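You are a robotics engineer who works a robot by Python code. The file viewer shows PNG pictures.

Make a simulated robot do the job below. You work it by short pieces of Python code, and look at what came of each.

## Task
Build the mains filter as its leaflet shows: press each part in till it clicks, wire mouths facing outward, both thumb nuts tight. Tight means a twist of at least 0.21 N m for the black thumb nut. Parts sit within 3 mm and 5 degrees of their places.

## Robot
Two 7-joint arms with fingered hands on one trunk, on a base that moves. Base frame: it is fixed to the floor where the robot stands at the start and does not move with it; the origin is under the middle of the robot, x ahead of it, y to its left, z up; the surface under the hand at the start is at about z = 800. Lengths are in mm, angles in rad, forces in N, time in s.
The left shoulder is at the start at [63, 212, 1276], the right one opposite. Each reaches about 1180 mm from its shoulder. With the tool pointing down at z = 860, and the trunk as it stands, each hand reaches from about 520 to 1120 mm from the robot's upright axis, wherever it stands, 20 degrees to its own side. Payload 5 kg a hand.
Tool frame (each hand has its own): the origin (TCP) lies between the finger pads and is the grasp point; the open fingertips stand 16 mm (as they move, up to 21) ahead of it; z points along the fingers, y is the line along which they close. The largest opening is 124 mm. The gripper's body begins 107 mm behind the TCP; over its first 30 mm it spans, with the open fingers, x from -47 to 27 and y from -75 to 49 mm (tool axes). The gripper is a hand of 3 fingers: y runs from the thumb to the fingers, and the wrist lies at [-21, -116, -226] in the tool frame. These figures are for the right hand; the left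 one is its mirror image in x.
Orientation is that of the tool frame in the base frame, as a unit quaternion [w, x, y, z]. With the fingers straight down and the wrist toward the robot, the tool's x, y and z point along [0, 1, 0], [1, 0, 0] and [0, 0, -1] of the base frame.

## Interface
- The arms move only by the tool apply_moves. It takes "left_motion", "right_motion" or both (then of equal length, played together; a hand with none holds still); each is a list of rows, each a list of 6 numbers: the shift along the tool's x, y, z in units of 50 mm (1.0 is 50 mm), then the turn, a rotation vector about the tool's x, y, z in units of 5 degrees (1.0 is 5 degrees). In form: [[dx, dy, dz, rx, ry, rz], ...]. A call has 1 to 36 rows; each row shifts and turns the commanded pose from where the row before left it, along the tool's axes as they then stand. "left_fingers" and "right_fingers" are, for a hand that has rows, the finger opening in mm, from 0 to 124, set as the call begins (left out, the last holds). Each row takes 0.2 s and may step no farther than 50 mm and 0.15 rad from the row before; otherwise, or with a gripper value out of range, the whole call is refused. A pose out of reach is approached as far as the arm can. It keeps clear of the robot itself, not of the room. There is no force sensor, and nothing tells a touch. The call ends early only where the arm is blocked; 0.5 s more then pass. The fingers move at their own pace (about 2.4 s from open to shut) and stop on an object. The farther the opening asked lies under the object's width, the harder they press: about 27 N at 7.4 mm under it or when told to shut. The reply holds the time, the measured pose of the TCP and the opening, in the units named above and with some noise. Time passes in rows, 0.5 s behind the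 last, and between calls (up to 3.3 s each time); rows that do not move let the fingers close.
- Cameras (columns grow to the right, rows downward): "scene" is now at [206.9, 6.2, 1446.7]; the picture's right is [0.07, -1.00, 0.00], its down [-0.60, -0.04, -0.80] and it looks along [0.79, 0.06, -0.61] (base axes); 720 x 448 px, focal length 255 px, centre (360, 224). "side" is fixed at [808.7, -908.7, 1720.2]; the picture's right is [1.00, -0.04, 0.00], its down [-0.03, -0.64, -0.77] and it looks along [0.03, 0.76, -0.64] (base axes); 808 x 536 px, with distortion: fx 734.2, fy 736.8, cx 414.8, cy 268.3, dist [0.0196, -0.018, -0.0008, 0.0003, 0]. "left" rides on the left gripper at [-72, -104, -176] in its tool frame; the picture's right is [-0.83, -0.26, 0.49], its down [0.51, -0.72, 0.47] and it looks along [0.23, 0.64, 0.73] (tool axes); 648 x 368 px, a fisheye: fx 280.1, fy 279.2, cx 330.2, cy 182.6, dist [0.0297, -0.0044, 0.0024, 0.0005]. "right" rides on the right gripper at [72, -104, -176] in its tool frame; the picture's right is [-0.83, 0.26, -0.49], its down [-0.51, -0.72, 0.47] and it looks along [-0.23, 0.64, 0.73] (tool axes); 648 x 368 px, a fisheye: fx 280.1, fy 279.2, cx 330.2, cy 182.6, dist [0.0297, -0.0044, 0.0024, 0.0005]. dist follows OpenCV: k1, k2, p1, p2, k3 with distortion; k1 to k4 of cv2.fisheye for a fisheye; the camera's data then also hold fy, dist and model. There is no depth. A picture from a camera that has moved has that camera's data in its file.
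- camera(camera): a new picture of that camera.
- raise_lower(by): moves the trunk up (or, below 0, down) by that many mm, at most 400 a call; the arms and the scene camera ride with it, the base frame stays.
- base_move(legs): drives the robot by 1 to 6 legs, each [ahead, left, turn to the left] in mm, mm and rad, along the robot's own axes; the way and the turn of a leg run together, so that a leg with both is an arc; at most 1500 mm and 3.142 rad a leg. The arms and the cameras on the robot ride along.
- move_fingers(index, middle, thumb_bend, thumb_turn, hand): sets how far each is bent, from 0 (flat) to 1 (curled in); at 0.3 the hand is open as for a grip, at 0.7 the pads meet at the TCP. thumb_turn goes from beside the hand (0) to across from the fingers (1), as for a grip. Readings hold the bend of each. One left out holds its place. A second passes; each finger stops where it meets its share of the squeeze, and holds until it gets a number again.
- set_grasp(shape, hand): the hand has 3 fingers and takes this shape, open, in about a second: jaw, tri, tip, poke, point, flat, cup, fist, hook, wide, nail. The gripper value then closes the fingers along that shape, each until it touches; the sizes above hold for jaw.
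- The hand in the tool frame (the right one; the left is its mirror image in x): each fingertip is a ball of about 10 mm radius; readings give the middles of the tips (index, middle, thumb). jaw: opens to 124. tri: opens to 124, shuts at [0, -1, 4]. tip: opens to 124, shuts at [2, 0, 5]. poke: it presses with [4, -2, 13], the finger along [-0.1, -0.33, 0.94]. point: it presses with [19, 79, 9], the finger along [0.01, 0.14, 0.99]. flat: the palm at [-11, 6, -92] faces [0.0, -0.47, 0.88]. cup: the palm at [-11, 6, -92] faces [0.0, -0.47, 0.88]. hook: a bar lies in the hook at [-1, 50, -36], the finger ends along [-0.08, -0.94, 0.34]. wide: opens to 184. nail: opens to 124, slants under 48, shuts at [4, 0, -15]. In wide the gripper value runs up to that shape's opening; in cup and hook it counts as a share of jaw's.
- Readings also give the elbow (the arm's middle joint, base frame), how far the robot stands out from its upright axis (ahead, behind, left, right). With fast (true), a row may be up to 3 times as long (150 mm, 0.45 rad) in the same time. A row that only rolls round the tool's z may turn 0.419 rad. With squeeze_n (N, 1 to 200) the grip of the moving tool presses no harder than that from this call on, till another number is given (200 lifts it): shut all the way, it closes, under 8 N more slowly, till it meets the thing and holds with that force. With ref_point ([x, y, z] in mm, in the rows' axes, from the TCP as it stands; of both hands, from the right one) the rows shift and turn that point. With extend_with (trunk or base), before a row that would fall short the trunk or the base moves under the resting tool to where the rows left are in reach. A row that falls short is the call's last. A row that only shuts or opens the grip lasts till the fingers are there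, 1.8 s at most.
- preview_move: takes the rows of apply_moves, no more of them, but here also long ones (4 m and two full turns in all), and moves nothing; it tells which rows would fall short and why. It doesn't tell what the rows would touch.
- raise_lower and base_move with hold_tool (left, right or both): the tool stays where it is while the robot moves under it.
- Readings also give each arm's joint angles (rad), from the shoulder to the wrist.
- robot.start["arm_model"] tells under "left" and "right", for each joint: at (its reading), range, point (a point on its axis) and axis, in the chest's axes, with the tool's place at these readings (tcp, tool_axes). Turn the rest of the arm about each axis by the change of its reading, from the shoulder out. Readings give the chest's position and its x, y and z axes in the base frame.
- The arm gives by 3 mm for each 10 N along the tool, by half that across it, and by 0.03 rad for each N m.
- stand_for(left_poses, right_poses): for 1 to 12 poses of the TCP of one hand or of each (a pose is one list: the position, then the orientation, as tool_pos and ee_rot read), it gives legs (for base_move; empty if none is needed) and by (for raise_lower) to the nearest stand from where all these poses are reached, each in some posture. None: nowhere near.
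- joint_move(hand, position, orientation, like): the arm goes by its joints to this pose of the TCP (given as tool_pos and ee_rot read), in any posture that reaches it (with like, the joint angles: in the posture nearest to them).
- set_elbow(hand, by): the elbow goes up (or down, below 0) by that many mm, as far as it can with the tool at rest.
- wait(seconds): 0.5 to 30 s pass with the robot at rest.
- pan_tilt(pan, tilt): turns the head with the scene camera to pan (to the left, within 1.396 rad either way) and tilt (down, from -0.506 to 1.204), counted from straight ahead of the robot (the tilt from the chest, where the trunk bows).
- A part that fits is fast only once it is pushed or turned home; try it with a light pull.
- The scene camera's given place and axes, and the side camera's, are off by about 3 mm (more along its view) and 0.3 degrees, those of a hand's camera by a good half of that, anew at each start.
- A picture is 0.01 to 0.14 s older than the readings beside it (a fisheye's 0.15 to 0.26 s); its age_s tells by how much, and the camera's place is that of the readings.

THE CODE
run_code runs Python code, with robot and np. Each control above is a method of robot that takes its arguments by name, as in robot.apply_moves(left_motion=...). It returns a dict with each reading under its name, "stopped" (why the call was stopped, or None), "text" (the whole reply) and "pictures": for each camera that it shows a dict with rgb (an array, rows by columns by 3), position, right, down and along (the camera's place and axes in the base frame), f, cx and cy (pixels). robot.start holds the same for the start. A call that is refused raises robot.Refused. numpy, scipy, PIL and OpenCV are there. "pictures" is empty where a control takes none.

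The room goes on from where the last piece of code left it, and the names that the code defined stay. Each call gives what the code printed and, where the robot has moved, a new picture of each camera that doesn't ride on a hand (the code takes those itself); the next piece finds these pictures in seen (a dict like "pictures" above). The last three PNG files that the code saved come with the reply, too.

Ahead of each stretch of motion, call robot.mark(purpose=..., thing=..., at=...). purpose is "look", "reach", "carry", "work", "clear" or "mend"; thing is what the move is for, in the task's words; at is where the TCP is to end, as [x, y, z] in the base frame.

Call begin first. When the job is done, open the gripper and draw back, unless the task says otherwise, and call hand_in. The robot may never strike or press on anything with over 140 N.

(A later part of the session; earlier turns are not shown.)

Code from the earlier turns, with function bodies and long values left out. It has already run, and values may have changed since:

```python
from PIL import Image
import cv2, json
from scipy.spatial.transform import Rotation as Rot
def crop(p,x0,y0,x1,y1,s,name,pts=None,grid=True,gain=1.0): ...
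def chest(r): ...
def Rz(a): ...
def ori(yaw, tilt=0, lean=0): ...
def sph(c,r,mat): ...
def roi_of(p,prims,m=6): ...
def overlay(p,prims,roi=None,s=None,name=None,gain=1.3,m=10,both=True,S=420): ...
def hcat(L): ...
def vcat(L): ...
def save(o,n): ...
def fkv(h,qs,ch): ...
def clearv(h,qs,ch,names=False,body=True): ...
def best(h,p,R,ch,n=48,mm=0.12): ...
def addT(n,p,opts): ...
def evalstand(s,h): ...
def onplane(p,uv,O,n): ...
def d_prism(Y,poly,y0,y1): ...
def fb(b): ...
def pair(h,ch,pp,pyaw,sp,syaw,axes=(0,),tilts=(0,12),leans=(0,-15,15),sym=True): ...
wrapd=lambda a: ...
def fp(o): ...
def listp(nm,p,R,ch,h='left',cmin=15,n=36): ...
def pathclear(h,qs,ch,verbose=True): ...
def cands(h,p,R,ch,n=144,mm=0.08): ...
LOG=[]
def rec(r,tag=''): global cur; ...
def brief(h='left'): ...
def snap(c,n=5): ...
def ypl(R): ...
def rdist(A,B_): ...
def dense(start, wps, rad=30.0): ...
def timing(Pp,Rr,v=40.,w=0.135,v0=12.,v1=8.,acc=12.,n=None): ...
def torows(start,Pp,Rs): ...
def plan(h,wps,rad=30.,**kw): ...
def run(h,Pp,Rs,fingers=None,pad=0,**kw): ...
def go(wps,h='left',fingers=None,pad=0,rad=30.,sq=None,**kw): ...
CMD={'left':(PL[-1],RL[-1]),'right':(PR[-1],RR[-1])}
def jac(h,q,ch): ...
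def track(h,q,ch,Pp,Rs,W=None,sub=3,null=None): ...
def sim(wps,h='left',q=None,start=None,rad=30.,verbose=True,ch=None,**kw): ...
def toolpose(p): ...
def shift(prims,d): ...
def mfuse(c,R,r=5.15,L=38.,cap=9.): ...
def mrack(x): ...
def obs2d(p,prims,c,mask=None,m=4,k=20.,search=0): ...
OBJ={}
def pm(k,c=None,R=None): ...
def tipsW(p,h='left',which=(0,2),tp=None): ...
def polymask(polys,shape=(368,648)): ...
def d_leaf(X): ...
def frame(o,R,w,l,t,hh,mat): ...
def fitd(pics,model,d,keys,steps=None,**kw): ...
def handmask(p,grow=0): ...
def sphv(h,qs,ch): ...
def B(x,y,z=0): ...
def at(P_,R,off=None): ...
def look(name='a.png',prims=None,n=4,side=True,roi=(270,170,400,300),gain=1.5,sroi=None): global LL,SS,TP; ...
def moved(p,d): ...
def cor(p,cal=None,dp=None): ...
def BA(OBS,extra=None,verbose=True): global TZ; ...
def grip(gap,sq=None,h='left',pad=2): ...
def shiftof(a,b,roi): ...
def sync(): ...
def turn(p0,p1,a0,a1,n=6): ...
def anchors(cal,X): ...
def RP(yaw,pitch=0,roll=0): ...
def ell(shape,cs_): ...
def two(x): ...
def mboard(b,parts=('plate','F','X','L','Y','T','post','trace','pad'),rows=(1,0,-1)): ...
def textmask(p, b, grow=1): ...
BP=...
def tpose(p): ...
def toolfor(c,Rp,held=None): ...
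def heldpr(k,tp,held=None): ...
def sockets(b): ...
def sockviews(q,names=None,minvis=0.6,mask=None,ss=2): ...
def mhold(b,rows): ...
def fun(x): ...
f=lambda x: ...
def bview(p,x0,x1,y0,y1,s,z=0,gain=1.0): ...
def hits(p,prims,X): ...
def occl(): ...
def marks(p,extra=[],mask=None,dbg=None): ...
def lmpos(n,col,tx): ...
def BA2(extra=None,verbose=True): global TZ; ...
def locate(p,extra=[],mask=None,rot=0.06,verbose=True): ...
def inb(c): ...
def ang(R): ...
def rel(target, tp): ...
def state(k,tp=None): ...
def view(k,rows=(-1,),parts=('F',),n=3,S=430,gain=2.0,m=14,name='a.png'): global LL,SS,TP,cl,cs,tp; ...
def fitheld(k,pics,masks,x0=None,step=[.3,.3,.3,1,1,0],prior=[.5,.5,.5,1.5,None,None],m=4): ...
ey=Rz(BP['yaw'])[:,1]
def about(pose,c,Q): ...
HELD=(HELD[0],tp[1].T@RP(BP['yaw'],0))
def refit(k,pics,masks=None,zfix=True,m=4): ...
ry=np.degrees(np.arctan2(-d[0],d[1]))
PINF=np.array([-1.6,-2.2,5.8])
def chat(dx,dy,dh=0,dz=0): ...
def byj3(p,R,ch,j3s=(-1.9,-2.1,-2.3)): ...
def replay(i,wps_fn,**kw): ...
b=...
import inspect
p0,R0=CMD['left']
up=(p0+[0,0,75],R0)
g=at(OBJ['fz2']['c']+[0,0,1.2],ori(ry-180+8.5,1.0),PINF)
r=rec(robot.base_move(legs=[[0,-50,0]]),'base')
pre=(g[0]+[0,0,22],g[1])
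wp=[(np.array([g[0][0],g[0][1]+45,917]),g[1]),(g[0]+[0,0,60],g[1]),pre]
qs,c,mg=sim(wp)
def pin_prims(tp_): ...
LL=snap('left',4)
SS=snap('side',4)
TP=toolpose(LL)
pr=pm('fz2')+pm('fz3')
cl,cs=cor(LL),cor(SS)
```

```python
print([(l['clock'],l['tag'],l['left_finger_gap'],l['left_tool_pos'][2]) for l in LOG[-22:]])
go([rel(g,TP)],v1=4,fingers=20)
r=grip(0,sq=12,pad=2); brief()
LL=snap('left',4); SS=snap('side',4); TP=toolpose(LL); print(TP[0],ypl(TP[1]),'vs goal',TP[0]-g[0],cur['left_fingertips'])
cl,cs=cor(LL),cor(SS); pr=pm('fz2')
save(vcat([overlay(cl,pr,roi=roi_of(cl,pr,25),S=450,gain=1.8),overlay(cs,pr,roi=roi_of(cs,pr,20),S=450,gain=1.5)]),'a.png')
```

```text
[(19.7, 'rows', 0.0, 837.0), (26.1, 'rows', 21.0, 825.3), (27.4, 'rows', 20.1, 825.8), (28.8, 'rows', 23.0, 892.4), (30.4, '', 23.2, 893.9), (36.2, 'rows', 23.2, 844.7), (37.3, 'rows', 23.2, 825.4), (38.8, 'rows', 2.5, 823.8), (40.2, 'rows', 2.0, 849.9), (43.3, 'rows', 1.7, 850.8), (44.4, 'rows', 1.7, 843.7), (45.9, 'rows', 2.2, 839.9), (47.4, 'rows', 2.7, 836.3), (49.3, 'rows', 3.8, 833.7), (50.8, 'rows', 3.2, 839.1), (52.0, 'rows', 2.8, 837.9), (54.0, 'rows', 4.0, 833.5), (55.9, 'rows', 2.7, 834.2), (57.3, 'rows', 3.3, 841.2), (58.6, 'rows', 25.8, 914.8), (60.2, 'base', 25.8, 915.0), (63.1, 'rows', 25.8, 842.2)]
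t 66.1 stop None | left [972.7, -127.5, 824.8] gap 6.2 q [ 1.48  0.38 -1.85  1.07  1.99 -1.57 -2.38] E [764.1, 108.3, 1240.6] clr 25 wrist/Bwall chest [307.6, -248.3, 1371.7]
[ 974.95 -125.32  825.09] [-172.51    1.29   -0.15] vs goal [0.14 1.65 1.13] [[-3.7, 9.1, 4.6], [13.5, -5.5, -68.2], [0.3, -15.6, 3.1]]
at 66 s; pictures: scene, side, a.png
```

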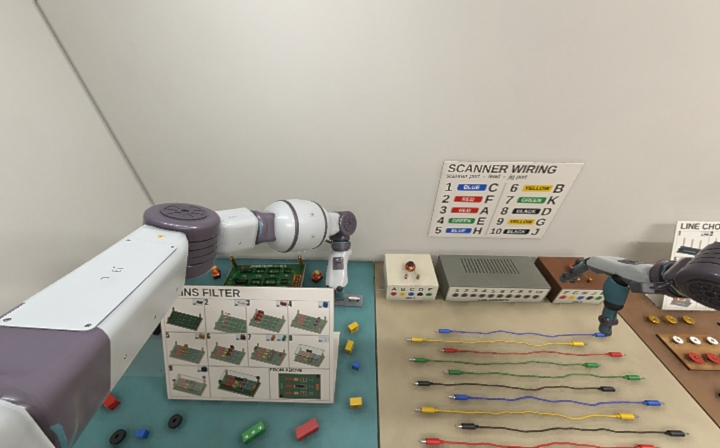

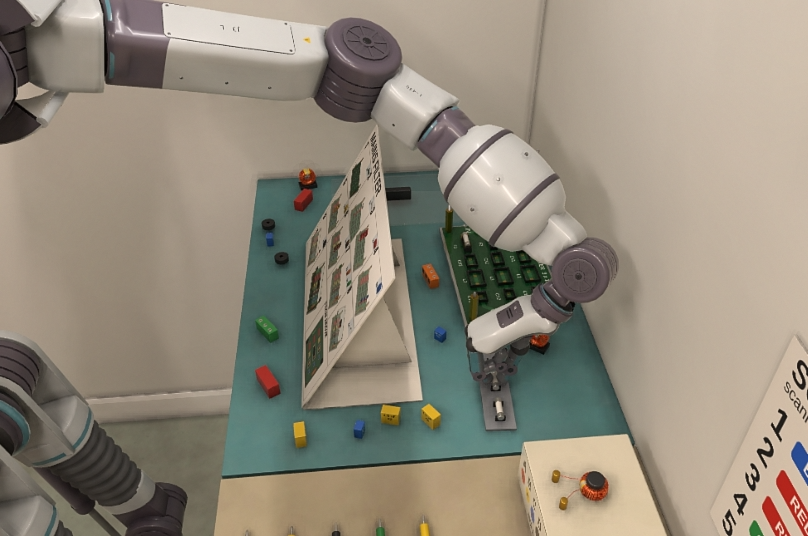

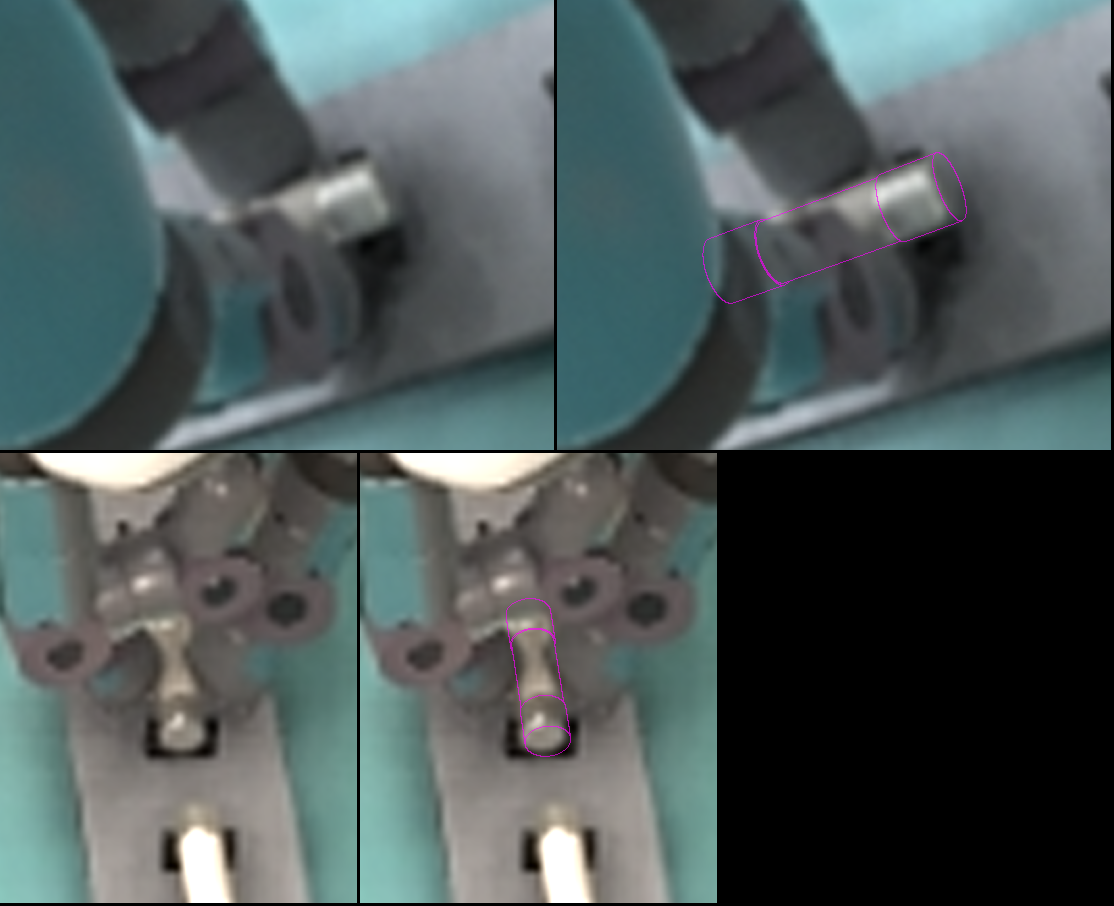

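```python
for l in LOG[-18:]: print(l['clock'],l['tag'],l['left_finger_gap'],l['left_fingertips'][::2],l['left_bend'])
print(HELD[0],ypl(HELD[1]))
print('in tool',TP[1].T@(OBJ['fz2']['c']-TP[0]))
r=robot.camera(camera='left'); print(r['text'][:600])
```

```text
37.3 rows 23.2 [[-1.8, 22.3, 6.7], [0.4, -23.5, 4.1]] [0.61, 0.93, 0.62, 1.0]
38.8 rows 2.5 [[-3.9, 8.4, 6.0], [0.4, -15.0, 2.8]] [0.68, 0.97, 0.67, 1.0]
40.2 rows 2.0 [[-3.9, 8.4, 6.0], [0.4, -15.0, 2.8]] [0.68, 1.0, 0.67, 1.0]
43.3 rows 1.7 [[-3.9, 8.4, 6.0], [-1.7, -15.1, 2.7]] [0.68, 1.0, 0.67, 1.0]
44.4 rows 1.7 [[-3.9, 8.4, 6.0], [-1.7, -15.1, 2.7]] [0.68, 1.0, 0.67, 1.0]
45.9 rows 2.2 [[-3.9, 8.4, 6.0], [-1.7, -15.1, 2.7]] [0.68, 1.0, 0.67, 1.0]
47.4 rows 2.7 [[-2.6, 9.1, 6.2], [-1.0, -14.8, 4.6]] [0.68, 1.0, 0.68, 1.0]
49.3 rows 3.8 [[-4.1, 7.1, 5.0], [1.0, -14.6, 3.4]] [0.7, 1.0, 0.67, 1.0]
50.8 rows 3.2 [[-2.5, 10.9, 6.0], [-2.3, -12.5, 3.0]] [0.67, 1.0, 0.67, 1.0]
52.0 rows 2.8 [[-2.4, 10.5, 5.0], [-2.9, -14.6, 2.7]] [0.67, 1.0, 0.67, 1.0]
54.0 rows 4.0 [[-3.7, 9.8, 4.5], [-2.7, -14.1, 3.3]] [0.68, 1.0, 0.67, 1.0]
55.9 rows 2.7 [[-3.4, 10.0, 5.6], [0.2, -13.9, 2.0]] [0.67, 1.0, 0.68, 1.0]
57.3 rows 3.3 [[-3.6, 7.4, 5.4], [0.0, -11.2, 2.2]] [0.7, 0.98, 0.68, 1.0]
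58.6 rows 25.8 [[-1.5, 21.5, 4.7], [-0.2, -23.5, 2.9]] [0.62, 0.93, 0.61, 1.0]
60.2 base 25.8 [[-1.5, 21.5, 4.7], [-0.2, -23.5, 2.9]] [0.62, 0.93, 0.61, 1.0]
63.1 rows 25.8 [[-1.5, 21.5, 4.7], [-0.2, -23.5, 2.9]] [0.62, 0.93, 0.61, 1.0]
64.0 rows 20.3 [[-1.9, 18.6, 5.2], [0.3, -20.0, 2.7]] [0.63, 0.93, 0.64, 1.0]
66.1 grip 6.2 [[-3.7, 9.1, 4.6], [0.3, -15.6, 3.1]] [0.7, 0.99, 0.67, 1.0]
[-2.62 -1.21  5.2 ] [-179.41    1.68   -0.91]
in tool [-0.01 -1.77  8.14]
taken
at 66 s; pictures: none, as the robot has not moved
```

```python
HELD=(TP[1].T@(OBJ['fz2']['c']-TP[0]),TP[1].T@Rz(OBJ['fz2']['yaw']))
robot.mark(purpose='carry',thing='second fuse',at=[float(v) for v in at(B(0,76,13.3),ori(14,6),PINF)[0]])
go([(CMD['left'][0]+[0,0,14],CMD['left'][1])],v0=5,v1=8,pad=2); brief()
LL=snap('left',4); SS=snap('side',4); TP=toolpose(LL); tp=TP; print(TP[0],ypl(TP[1]),cur['left_fingertips'])
cl,cs=cor(LL),cor(SS); pr=heldpr('fz2',TP)
save(vcat([overlay(cl,pr,roi=roi_of(cl,pr,25),S=450,gain=1.8),overlay(cs,pr,roi=roi_of(cs,pr,20),S=450,gain=1.5)]),'a.png')
```

```text
t 67.1 stop None | left [973.3, -124.8, 837.3] gap 6.0 q [ 1.5   0.39 -1.84  1.1   1.99 -1.58 -2.37] E [767.4, 115.5, 1248.2] clr 25 wrist/Bwall chest [307.7, -248.3, 1371.7]
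[ 974.47 -125.42  839.68] [-172.39    1.34   -0.12] [[-3.7, 9.1, 4.6], [13.1, -3.2, -71.1], [0.3, -15.6, 3.1]]
at 67 s; pictures: scene, side, a.png
```

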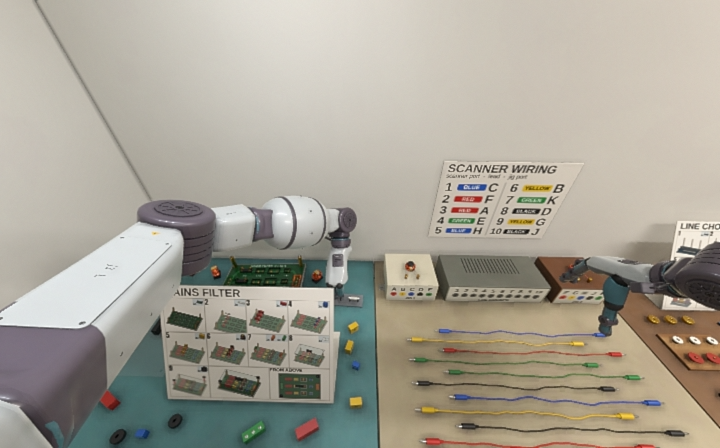

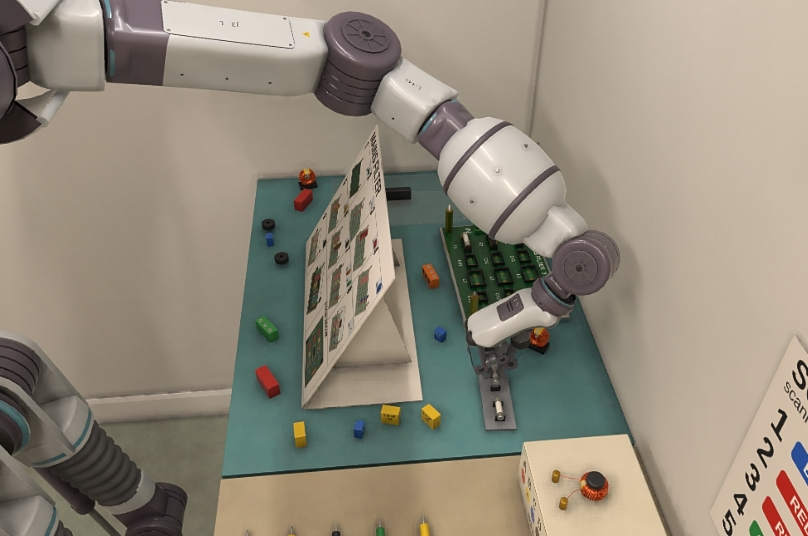

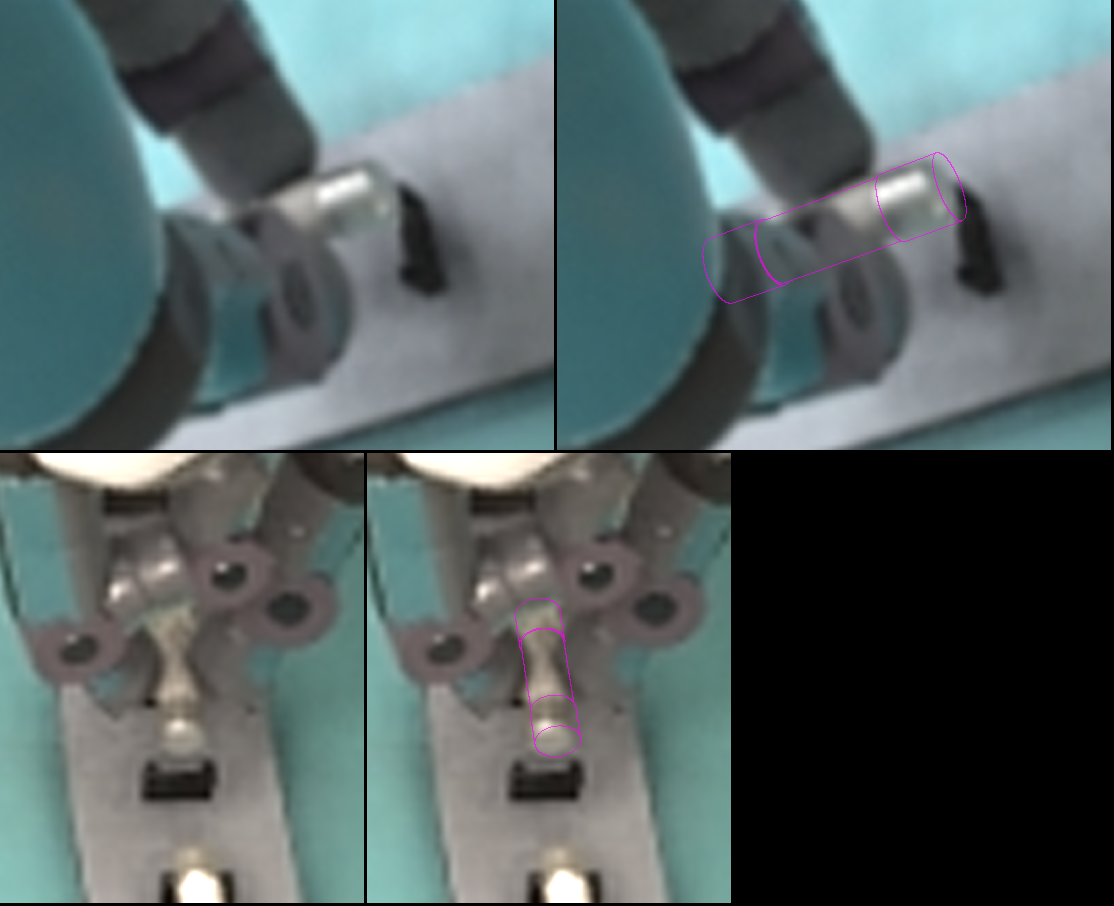

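```python
def Ry_(a): return Rot.from_euler('y',a,degrees=True).as_matrix()
for a in(-4.5,4.5): print(a,ypl(toolfor(B(0,76,13.3),Rz(BP['yaw']+180)@Ry_(a))[1]))
a=[a for a in(-4.5,4.5) if ypl(toolfor(B(0,76,13.3),Rz(BP['yaw']+180)@Ry_(a))[1])[1]>3][0]
RPF=Rz(BP['yaw']+180)@Ry_(a)
tgt=toolfor(B(0,76,13.3+20),RPF); p0,R0=CMD['left']
a0=ypl(R0); a1=ypl(tgt[1]); print(a0,a1,tgt[0])
wp=[(np.r_[p0[:2],905],R0)]+turn(np.r_[p0[:2],915],np.r_[tgt[0][:2],915],a0,a1)+[tgt]
qs,c,mg=sim(wp); print(c.round(0))
```

```text
-4.5 [13.32  5.75 -0.78]
4.5 [13.29 -3.16  0.49]
[-172.4     1.24    0.09] [13.32  5.75 -0.78] [1017.76  231.67  856.72]
rows 29 minclr 22 wrist/Bwall @2 [ 975. -114.  907.] | end clr 34 bulge/leaflet | margin 0.40 @1 | dq 0.23 err 0.0 | qend [ 1.68  1.07 -2.09  1.55  0.95 -0.66  1.13]
[24. 24. 22. 22. 24. 28. 33. 40. 48. 57. 67. 77. 84. 82. 78. 73. 69. 67. 63. 59. 56. 53. 51. 49. 48. 47. 51. 44. 34.]
at 67 s; pictures: none, as the robot has not moved
```

```python
go(wp,pad=3); brief()
view('fz2',rows=(0,),parts=('F',))
```

```text
t 73.5 stop None | left [1017.3, 232.9, 854.1] gap 6.5 q [ 1.69  1.07 -2.11  1.54  0.95 -0.65  1.14] E [580.7, 368.3, 1337.5] clr 33 bulge/leaflet chest [307.5, -248.3, 1371.8]
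dp [ 1.89  0.94  1.19 -0.05 -0.02  0.03] n 30 rms 0.20 max 0.63
tool [1018.9   232.2   855.55] [13.36  5.94 -0.66] err [ 1.14  0.53 -1.17] [0.04 0.19 0.12] tips [[-3.7, 9.1, 4.6], [-0.9, -14.2, 2.8]] gap 6.5
part in board [ 1.16 76.4  32.14] ang [ 0.05  0.14 -4.67]
at 74 s; pictures: scene, side, a.png
```

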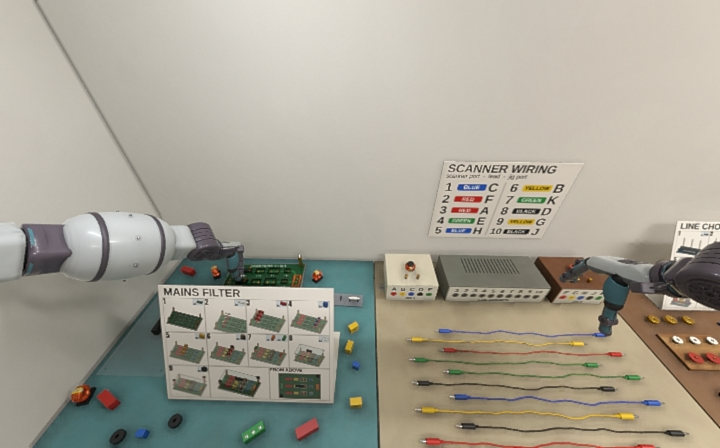

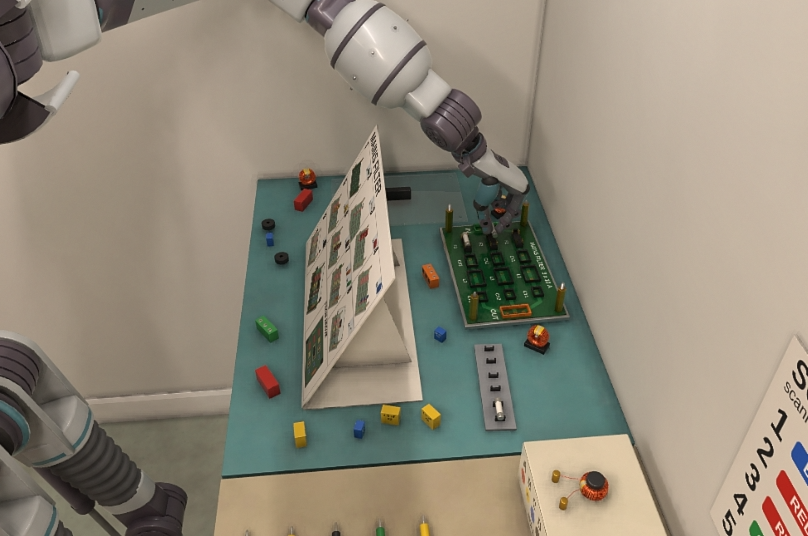

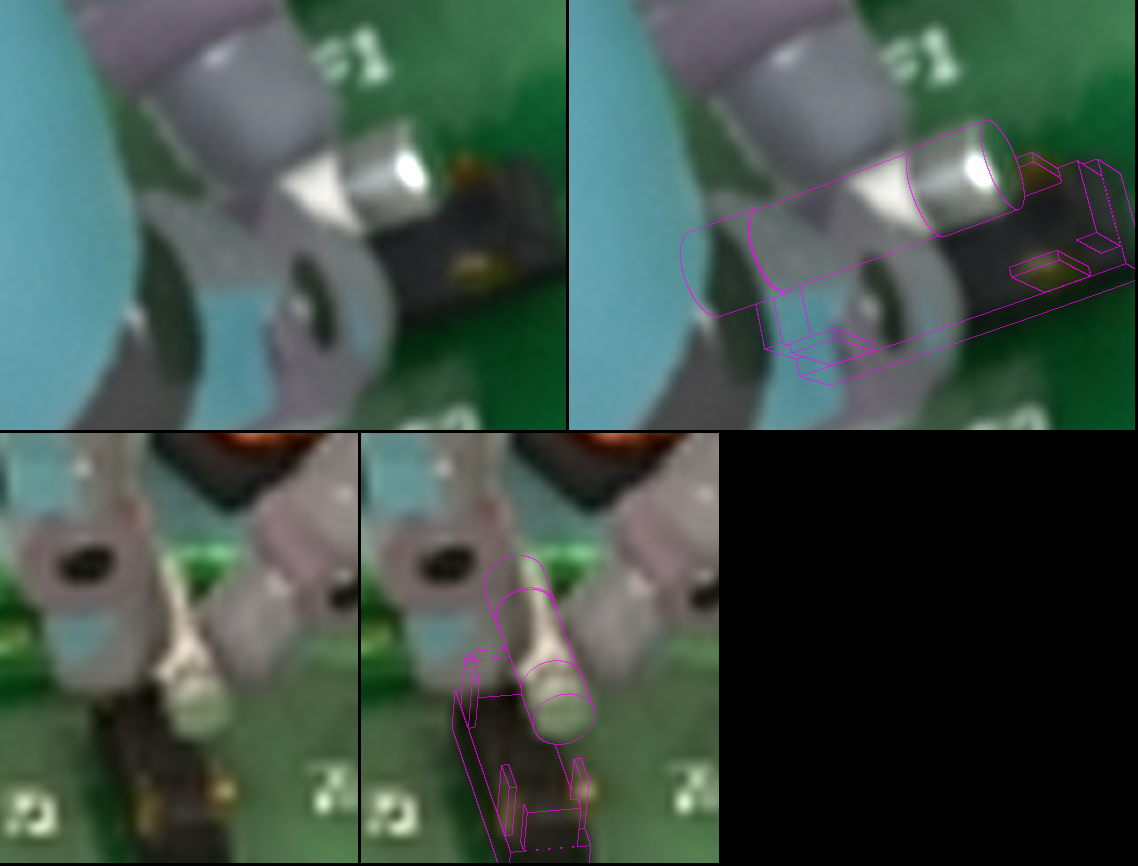

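```python
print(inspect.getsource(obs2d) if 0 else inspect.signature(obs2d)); 
def polymask(p,polys,base=None):
    H,W=p['rgb'].shape[:2]; m=np.ones((H,W),np.uint8) if base is None else base.copy()
    for P_ in polys: cv2.fillPoly(m,[np.round(np.array(P_)).astype(np.int32)],0)
    return m
hp=heldpr('fz2',tp)
rl=roi_of(cl,hp,14); rs=roi_of(cs,hp,10); print(rl,rs)
ml=handmask(LL)
im=crop(cl,*rl,12,None,gain=2.0); 
mm=np.array(Image.fromarray(ml[int(rl[1]):int(rl[3]),int(rl[0]):int(rl[2])]*255).resize(im.size,Image.NEAREST))
a=np.array(im); b=a.copy(); b[mm==0]=b[mm==0]*0.4
save(vcat([Image.fromarray(a),Image.fromarray(b)]),'a.png')
save(crop(cs,*rs,22,None,gain=2.0),'b.png')
```

```text
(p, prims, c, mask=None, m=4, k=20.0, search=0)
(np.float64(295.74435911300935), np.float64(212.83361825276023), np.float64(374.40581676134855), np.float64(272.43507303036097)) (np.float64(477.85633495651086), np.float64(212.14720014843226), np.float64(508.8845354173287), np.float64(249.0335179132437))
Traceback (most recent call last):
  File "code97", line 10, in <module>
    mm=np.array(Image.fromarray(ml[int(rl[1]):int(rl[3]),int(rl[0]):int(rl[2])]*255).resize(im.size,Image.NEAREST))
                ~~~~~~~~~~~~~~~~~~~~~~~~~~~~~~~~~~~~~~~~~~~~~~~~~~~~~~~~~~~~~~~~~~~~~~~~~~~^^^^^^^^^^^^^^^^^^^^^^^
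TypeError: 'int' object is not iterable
at 74 s; pictures: none, as the robot has not moved
```

```python
def big(p,roi,s,gain=2.0,prims=None):
    roi=[int(v) for v in roi]
    return crop(p,*roi,s,None,gain=gain) if prims is None else overlay(p,prims,roi=roi,S=s*(roi[3]-roi[1]),gain=gain,both=False)
save(hcat([big(cl,(320,215,376,262),14),big(cl,(320,215,376,262),14,prims=hp)]),'a.png')
save(hcat([big(cs,(478,212,508,250),22),big(cs,(478,212,508,250),22,prims=hp)]),'b.png')
```

```text
at 74 s; pictures: a.png, b.png
```

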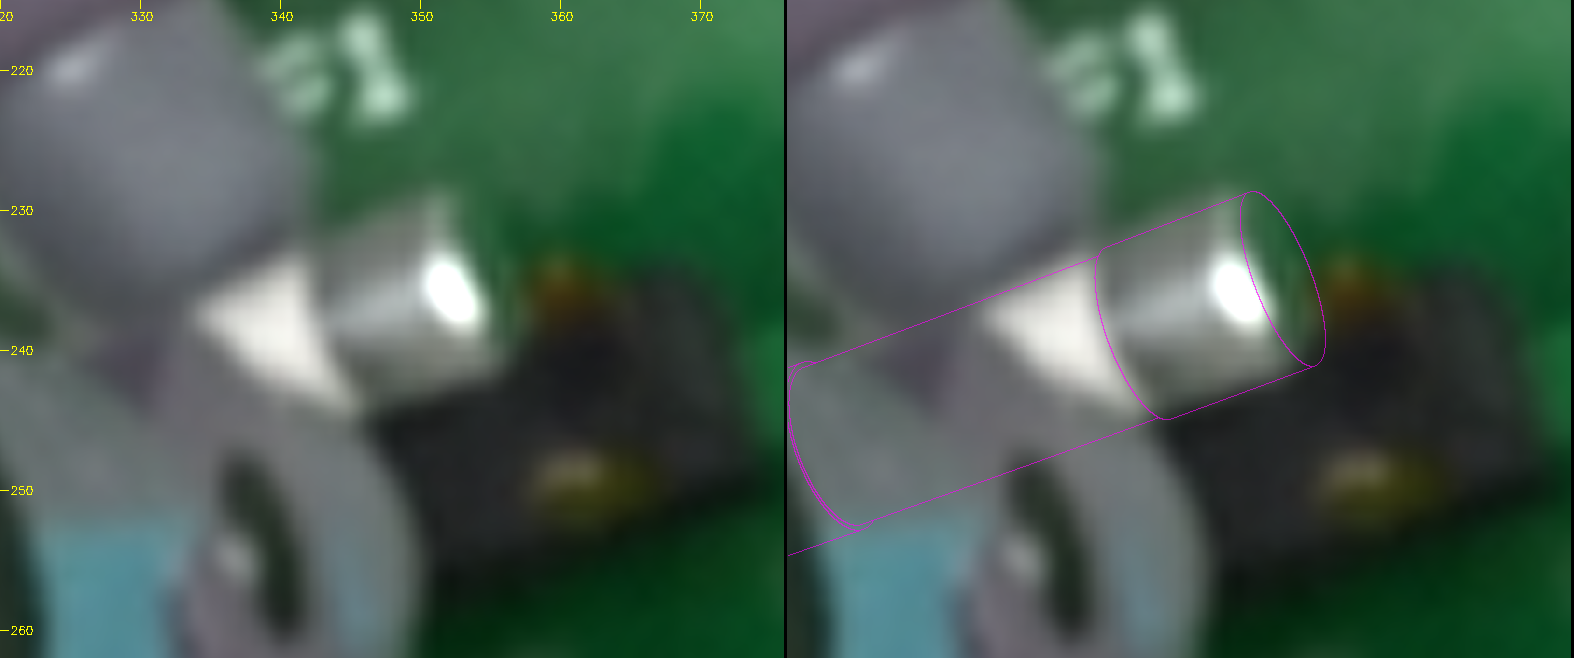

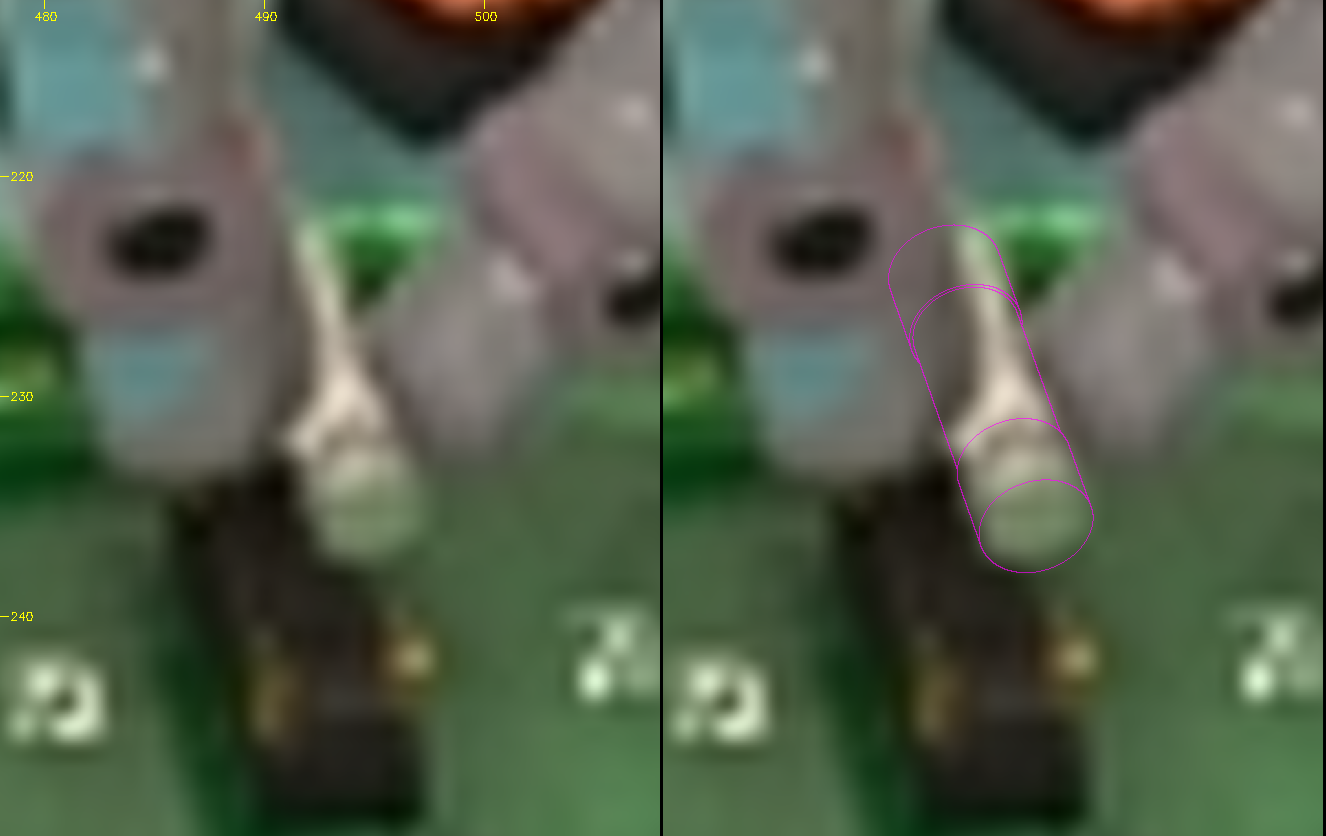

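```python
ml=polymask(LL,[[(280,200),(343,200),(342,231),(334,236),(333,238),(346,246),(351,255),(351,280),(280,280)]])
ms=polymask(SS,[[(470,205),(490,205),(491,222),(492,227),(492,229),(490,232),(470,234)],[(495,229),(496,226),(505,212),(515,212),(515,235),(497,233)]])
x=fitheld('fz2',[cl,cs],[ml,ms])
print('prev',inb(tp[0]+tp[1]@HELD[0]))
hp2=pm('fz2',x[:3],RP(*x[3:6]))
save(hcat([big(cl,(320,215,376,262),14,prims=hp2),big(cs,(478,212,508,250),17,prims=hp2+mboard(BP,('F',),(0,)))]),'a.png')
```

```text
fit in board [ 1.47 76.56 32.72] [ 1.73 -4.58 -4.67] sd [0.21 0.27 0.36 0.81 1.51 0.  ]
prev [ 1.16 76.4  32.14]
at 74 s; pictures: a.png
```

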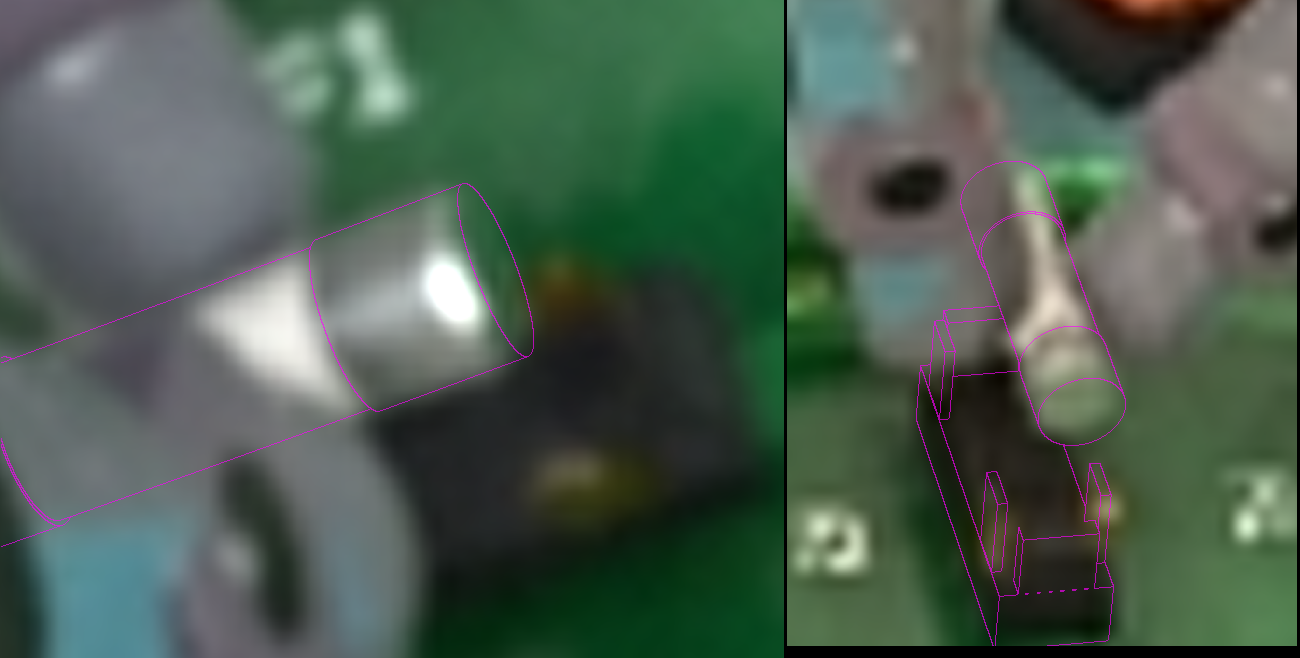

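```python
c_now=tp[0]+tp[1]@HELD[0]+ey*0.4; R_now=Rz(0.5)@tp[1]@HELD[1]
HELD=(tp[1].T@(c_now-tp[0]),tp[1].T@R_now)
go([rel(toolfor(B(0,76,23.5),RPF),tp)],v0=5,v1=3,pad=3)
view('fz2',rows=(0,),parts=('F',))
hp=heldpr('fz2',tp); pr=hp+mboard(BP,('F',),(0,))
save(hcat([big(cl,(320,215,376,262),12),big(cl,(320,215,376,262),12,prims=pr)]),'a.png')
save(hcat([big(cs,(478,215,508,253),20),big(cs,(478,215,508,253),20,prims=pr)]),'b.png')
```

```text
dp [1.46 0.94 0.31 0.01 0.01 0.11] n 28 rms 0.22 max 0.69
tool [1017.83  231.05  846.84] [12.84  5.88 -0.73] err [ 1.17  0.33 -1.25] [0.06 0.33 0.17] tips [[-3.7, 9.1, 4.6], [-0.9, -14.2, 2.8]] gap 6.5
part in board [-0.01 75.79 23.43] ang [ 0.03  0.07 -4.63]
at 75 s; pictures: scene, side, a.png, b.png
```

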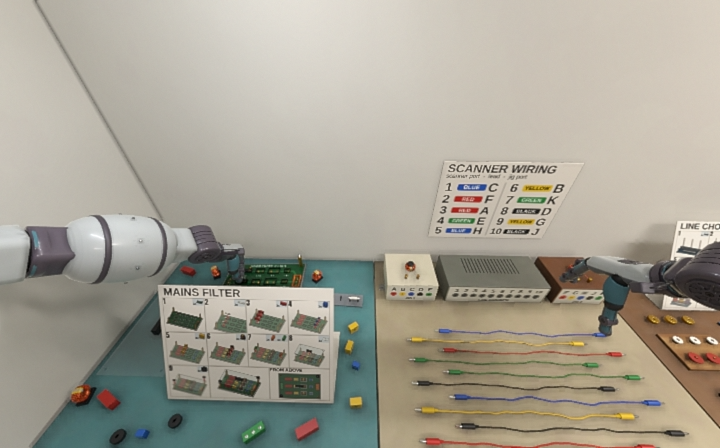

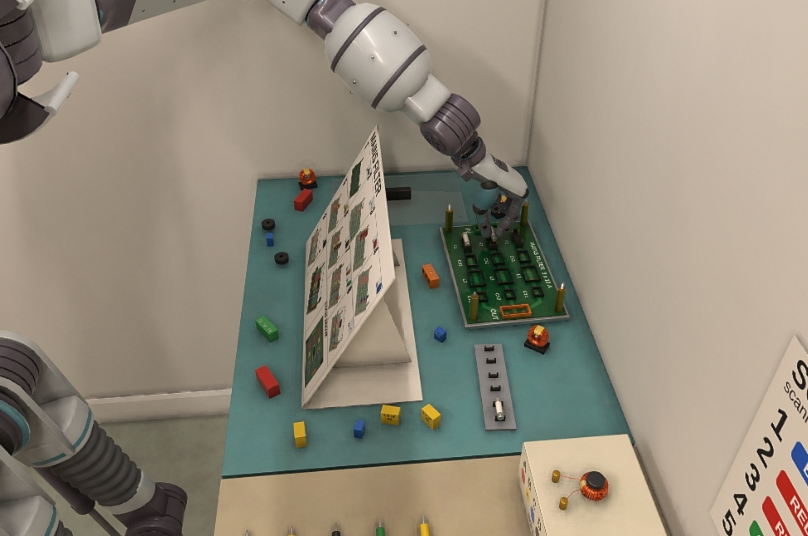

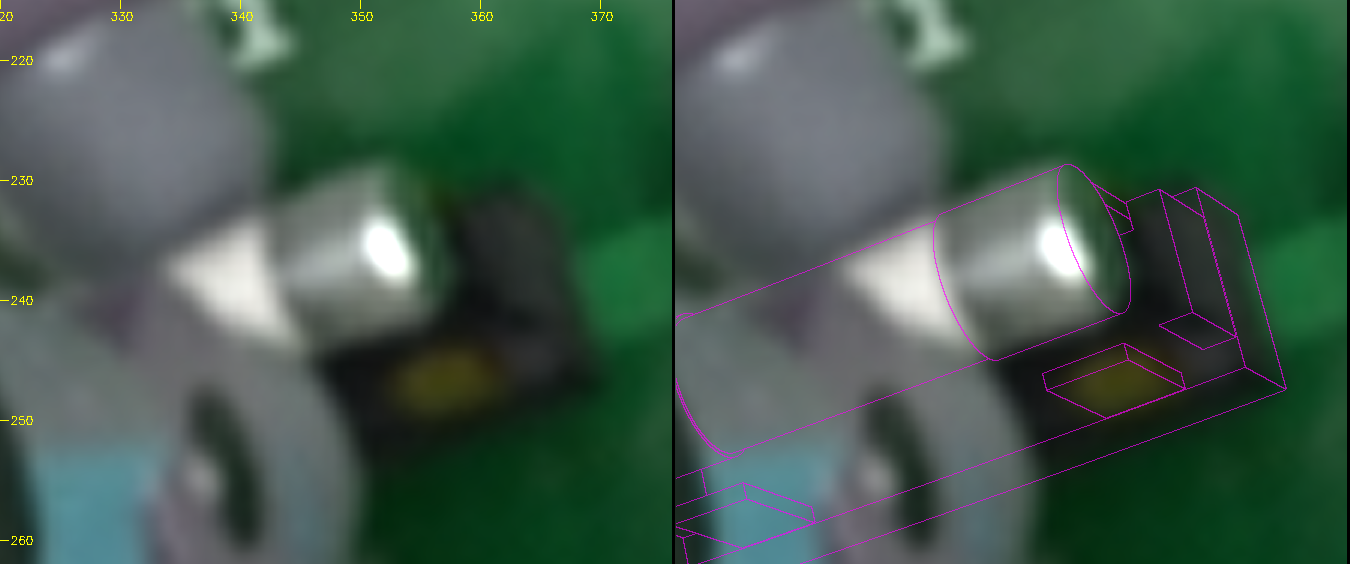

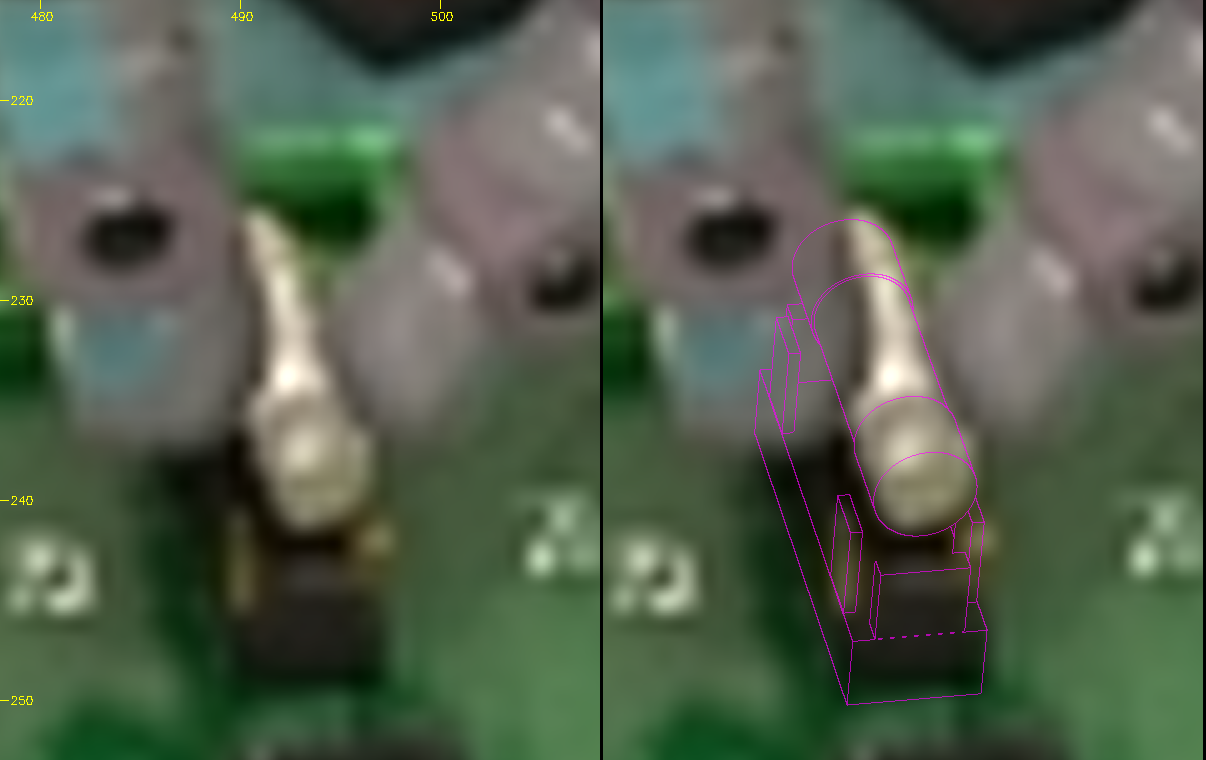

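```python
t_=toolfor(B(0,75.8,13.3-5.5),RPF)
robot.mark(purpose='work',thing='second fuse',at=[float(v) for v in toolfor(B(0,76,13.3),RPF)[0]])
go([rel(t_,tp)],v=3.5,v0=3,v1=2,pad=3)
view('fz2',rows=(0,),parts=('F',))
seat=pm('fz2',B(0,76,13.3),Rz(BP['yaw'])); pr=seat+mboard(BP,('F',),(0,))
save(hcat([big(cl,(320,215,376,262),12),big(cl,(320,215,376,262),12,prims=pr)]),'a.png')
save(hcat([big(cs,(478,215,508,253),20),big(cs,(478,215,508,253),20,prims=pr)]),'b.png')
```

```text
dp [ 1.3   0.47 -0.53  0.03 -0.01  0.09] n 26 rms 0.24 max 0.62
tool [1017.84  230.91  835.51] [12.92  5.66 -1.09] err [1.2  0.2  3.04] [ 0.17  0.24 -0.13] tips [[-3.7, 9.1, 4.6], [-0.1, -14.2, 3.4]] gap 6.4
part in board [ 0.02 75.7  12.09] ang [ 0.07 -0.31 -4.45]
at 76 s; pictures: scene, side, a.png, b.png
```

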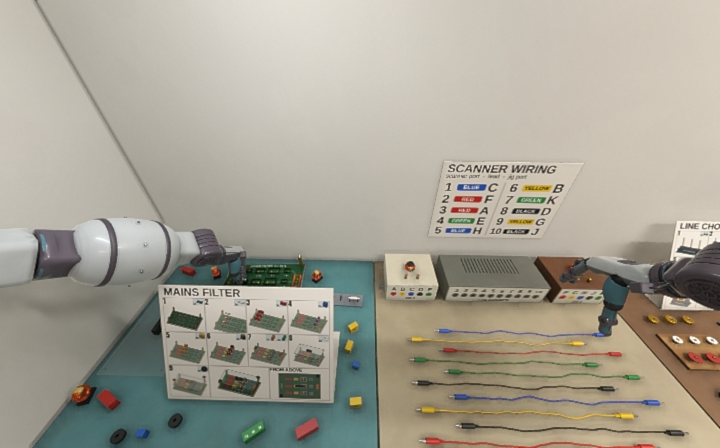

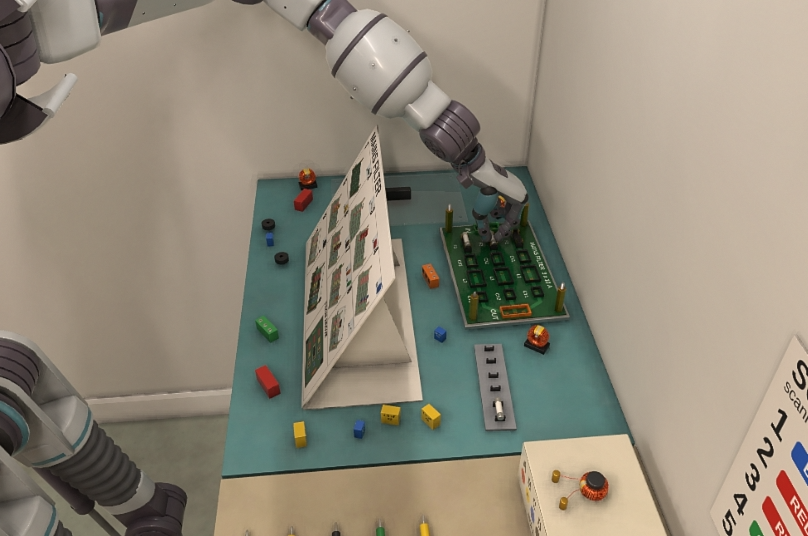

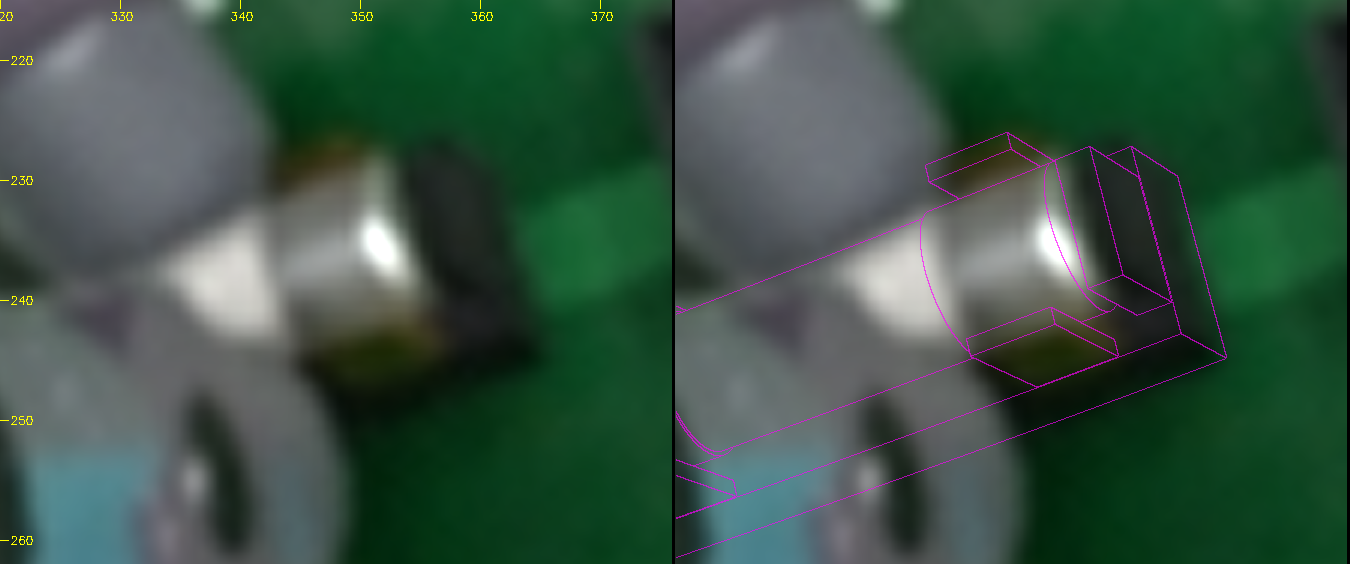

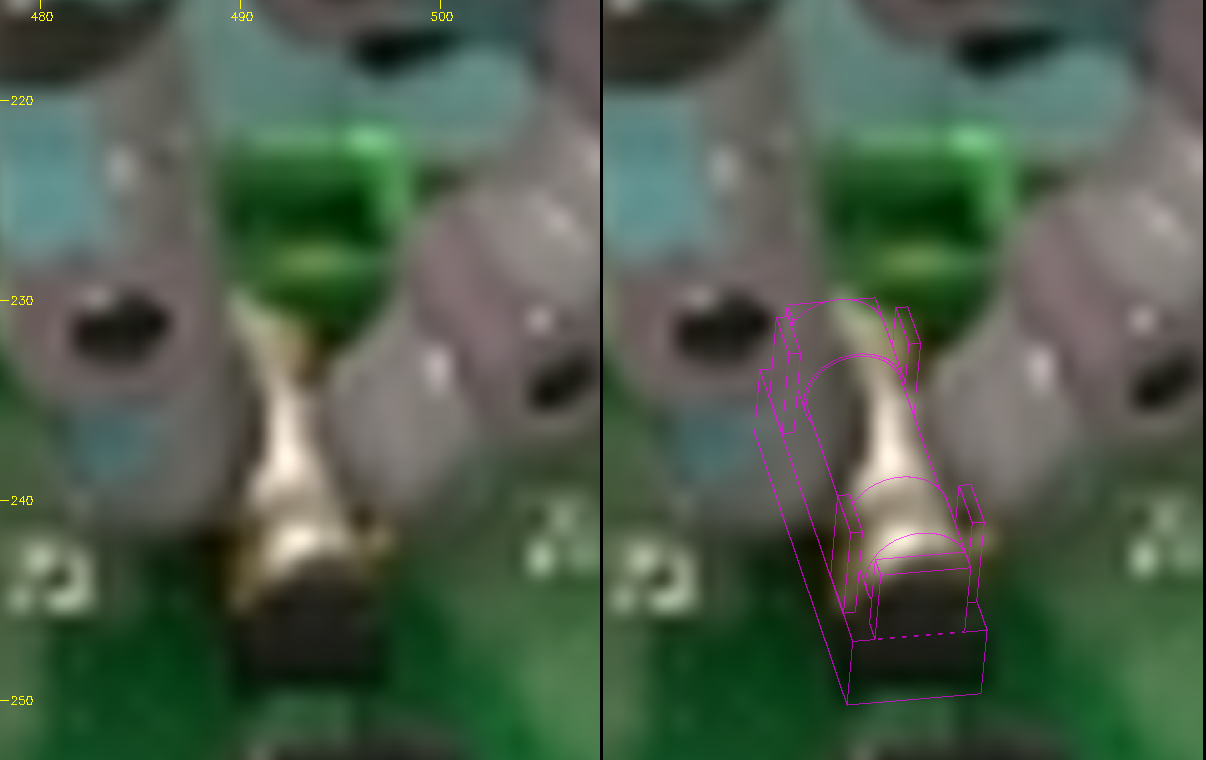

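```python
p0,R0=CMD['left']; z=np.array([0,0,1.])
zs=[-1.3,-2.5,-2.5,1,4.5,7,7.6]
run('left',[p0+z*d for d in zs],[R0]*len(zs),pad=3)
view('fz2',rows=(0,),parts=('F',))
save(hcat([big(cl,(320,215,376,262),12),big(cl,(320,215,376,262),12,prims=pr)]),'a.png')
save(hcat([big(cs,(478,215,508,253),20),big(cs,(478,215,508,253),20,prims=pr)]),'b.png')
```

```text
dp [ 0.59 -0.51 -1.73 -0.01  0.02  0.15] n 28 rms 0.22 max 0.77
tool [1018.58  230.48  841.54] [12.86  5.46 -1.05] err [ 1.93 -0.24  1.47] [ 0.11  0.04 -0.09] tips [[-3.5, 5.6, 3.9], [-0.1, -10.4, 2.1]] gap 6.4
part in board [ 0.74 75.2  18.11] ang [ 0.02 -0.3  -4.25]
at 79 s; pictures: scene, side, a.png, b.png
```

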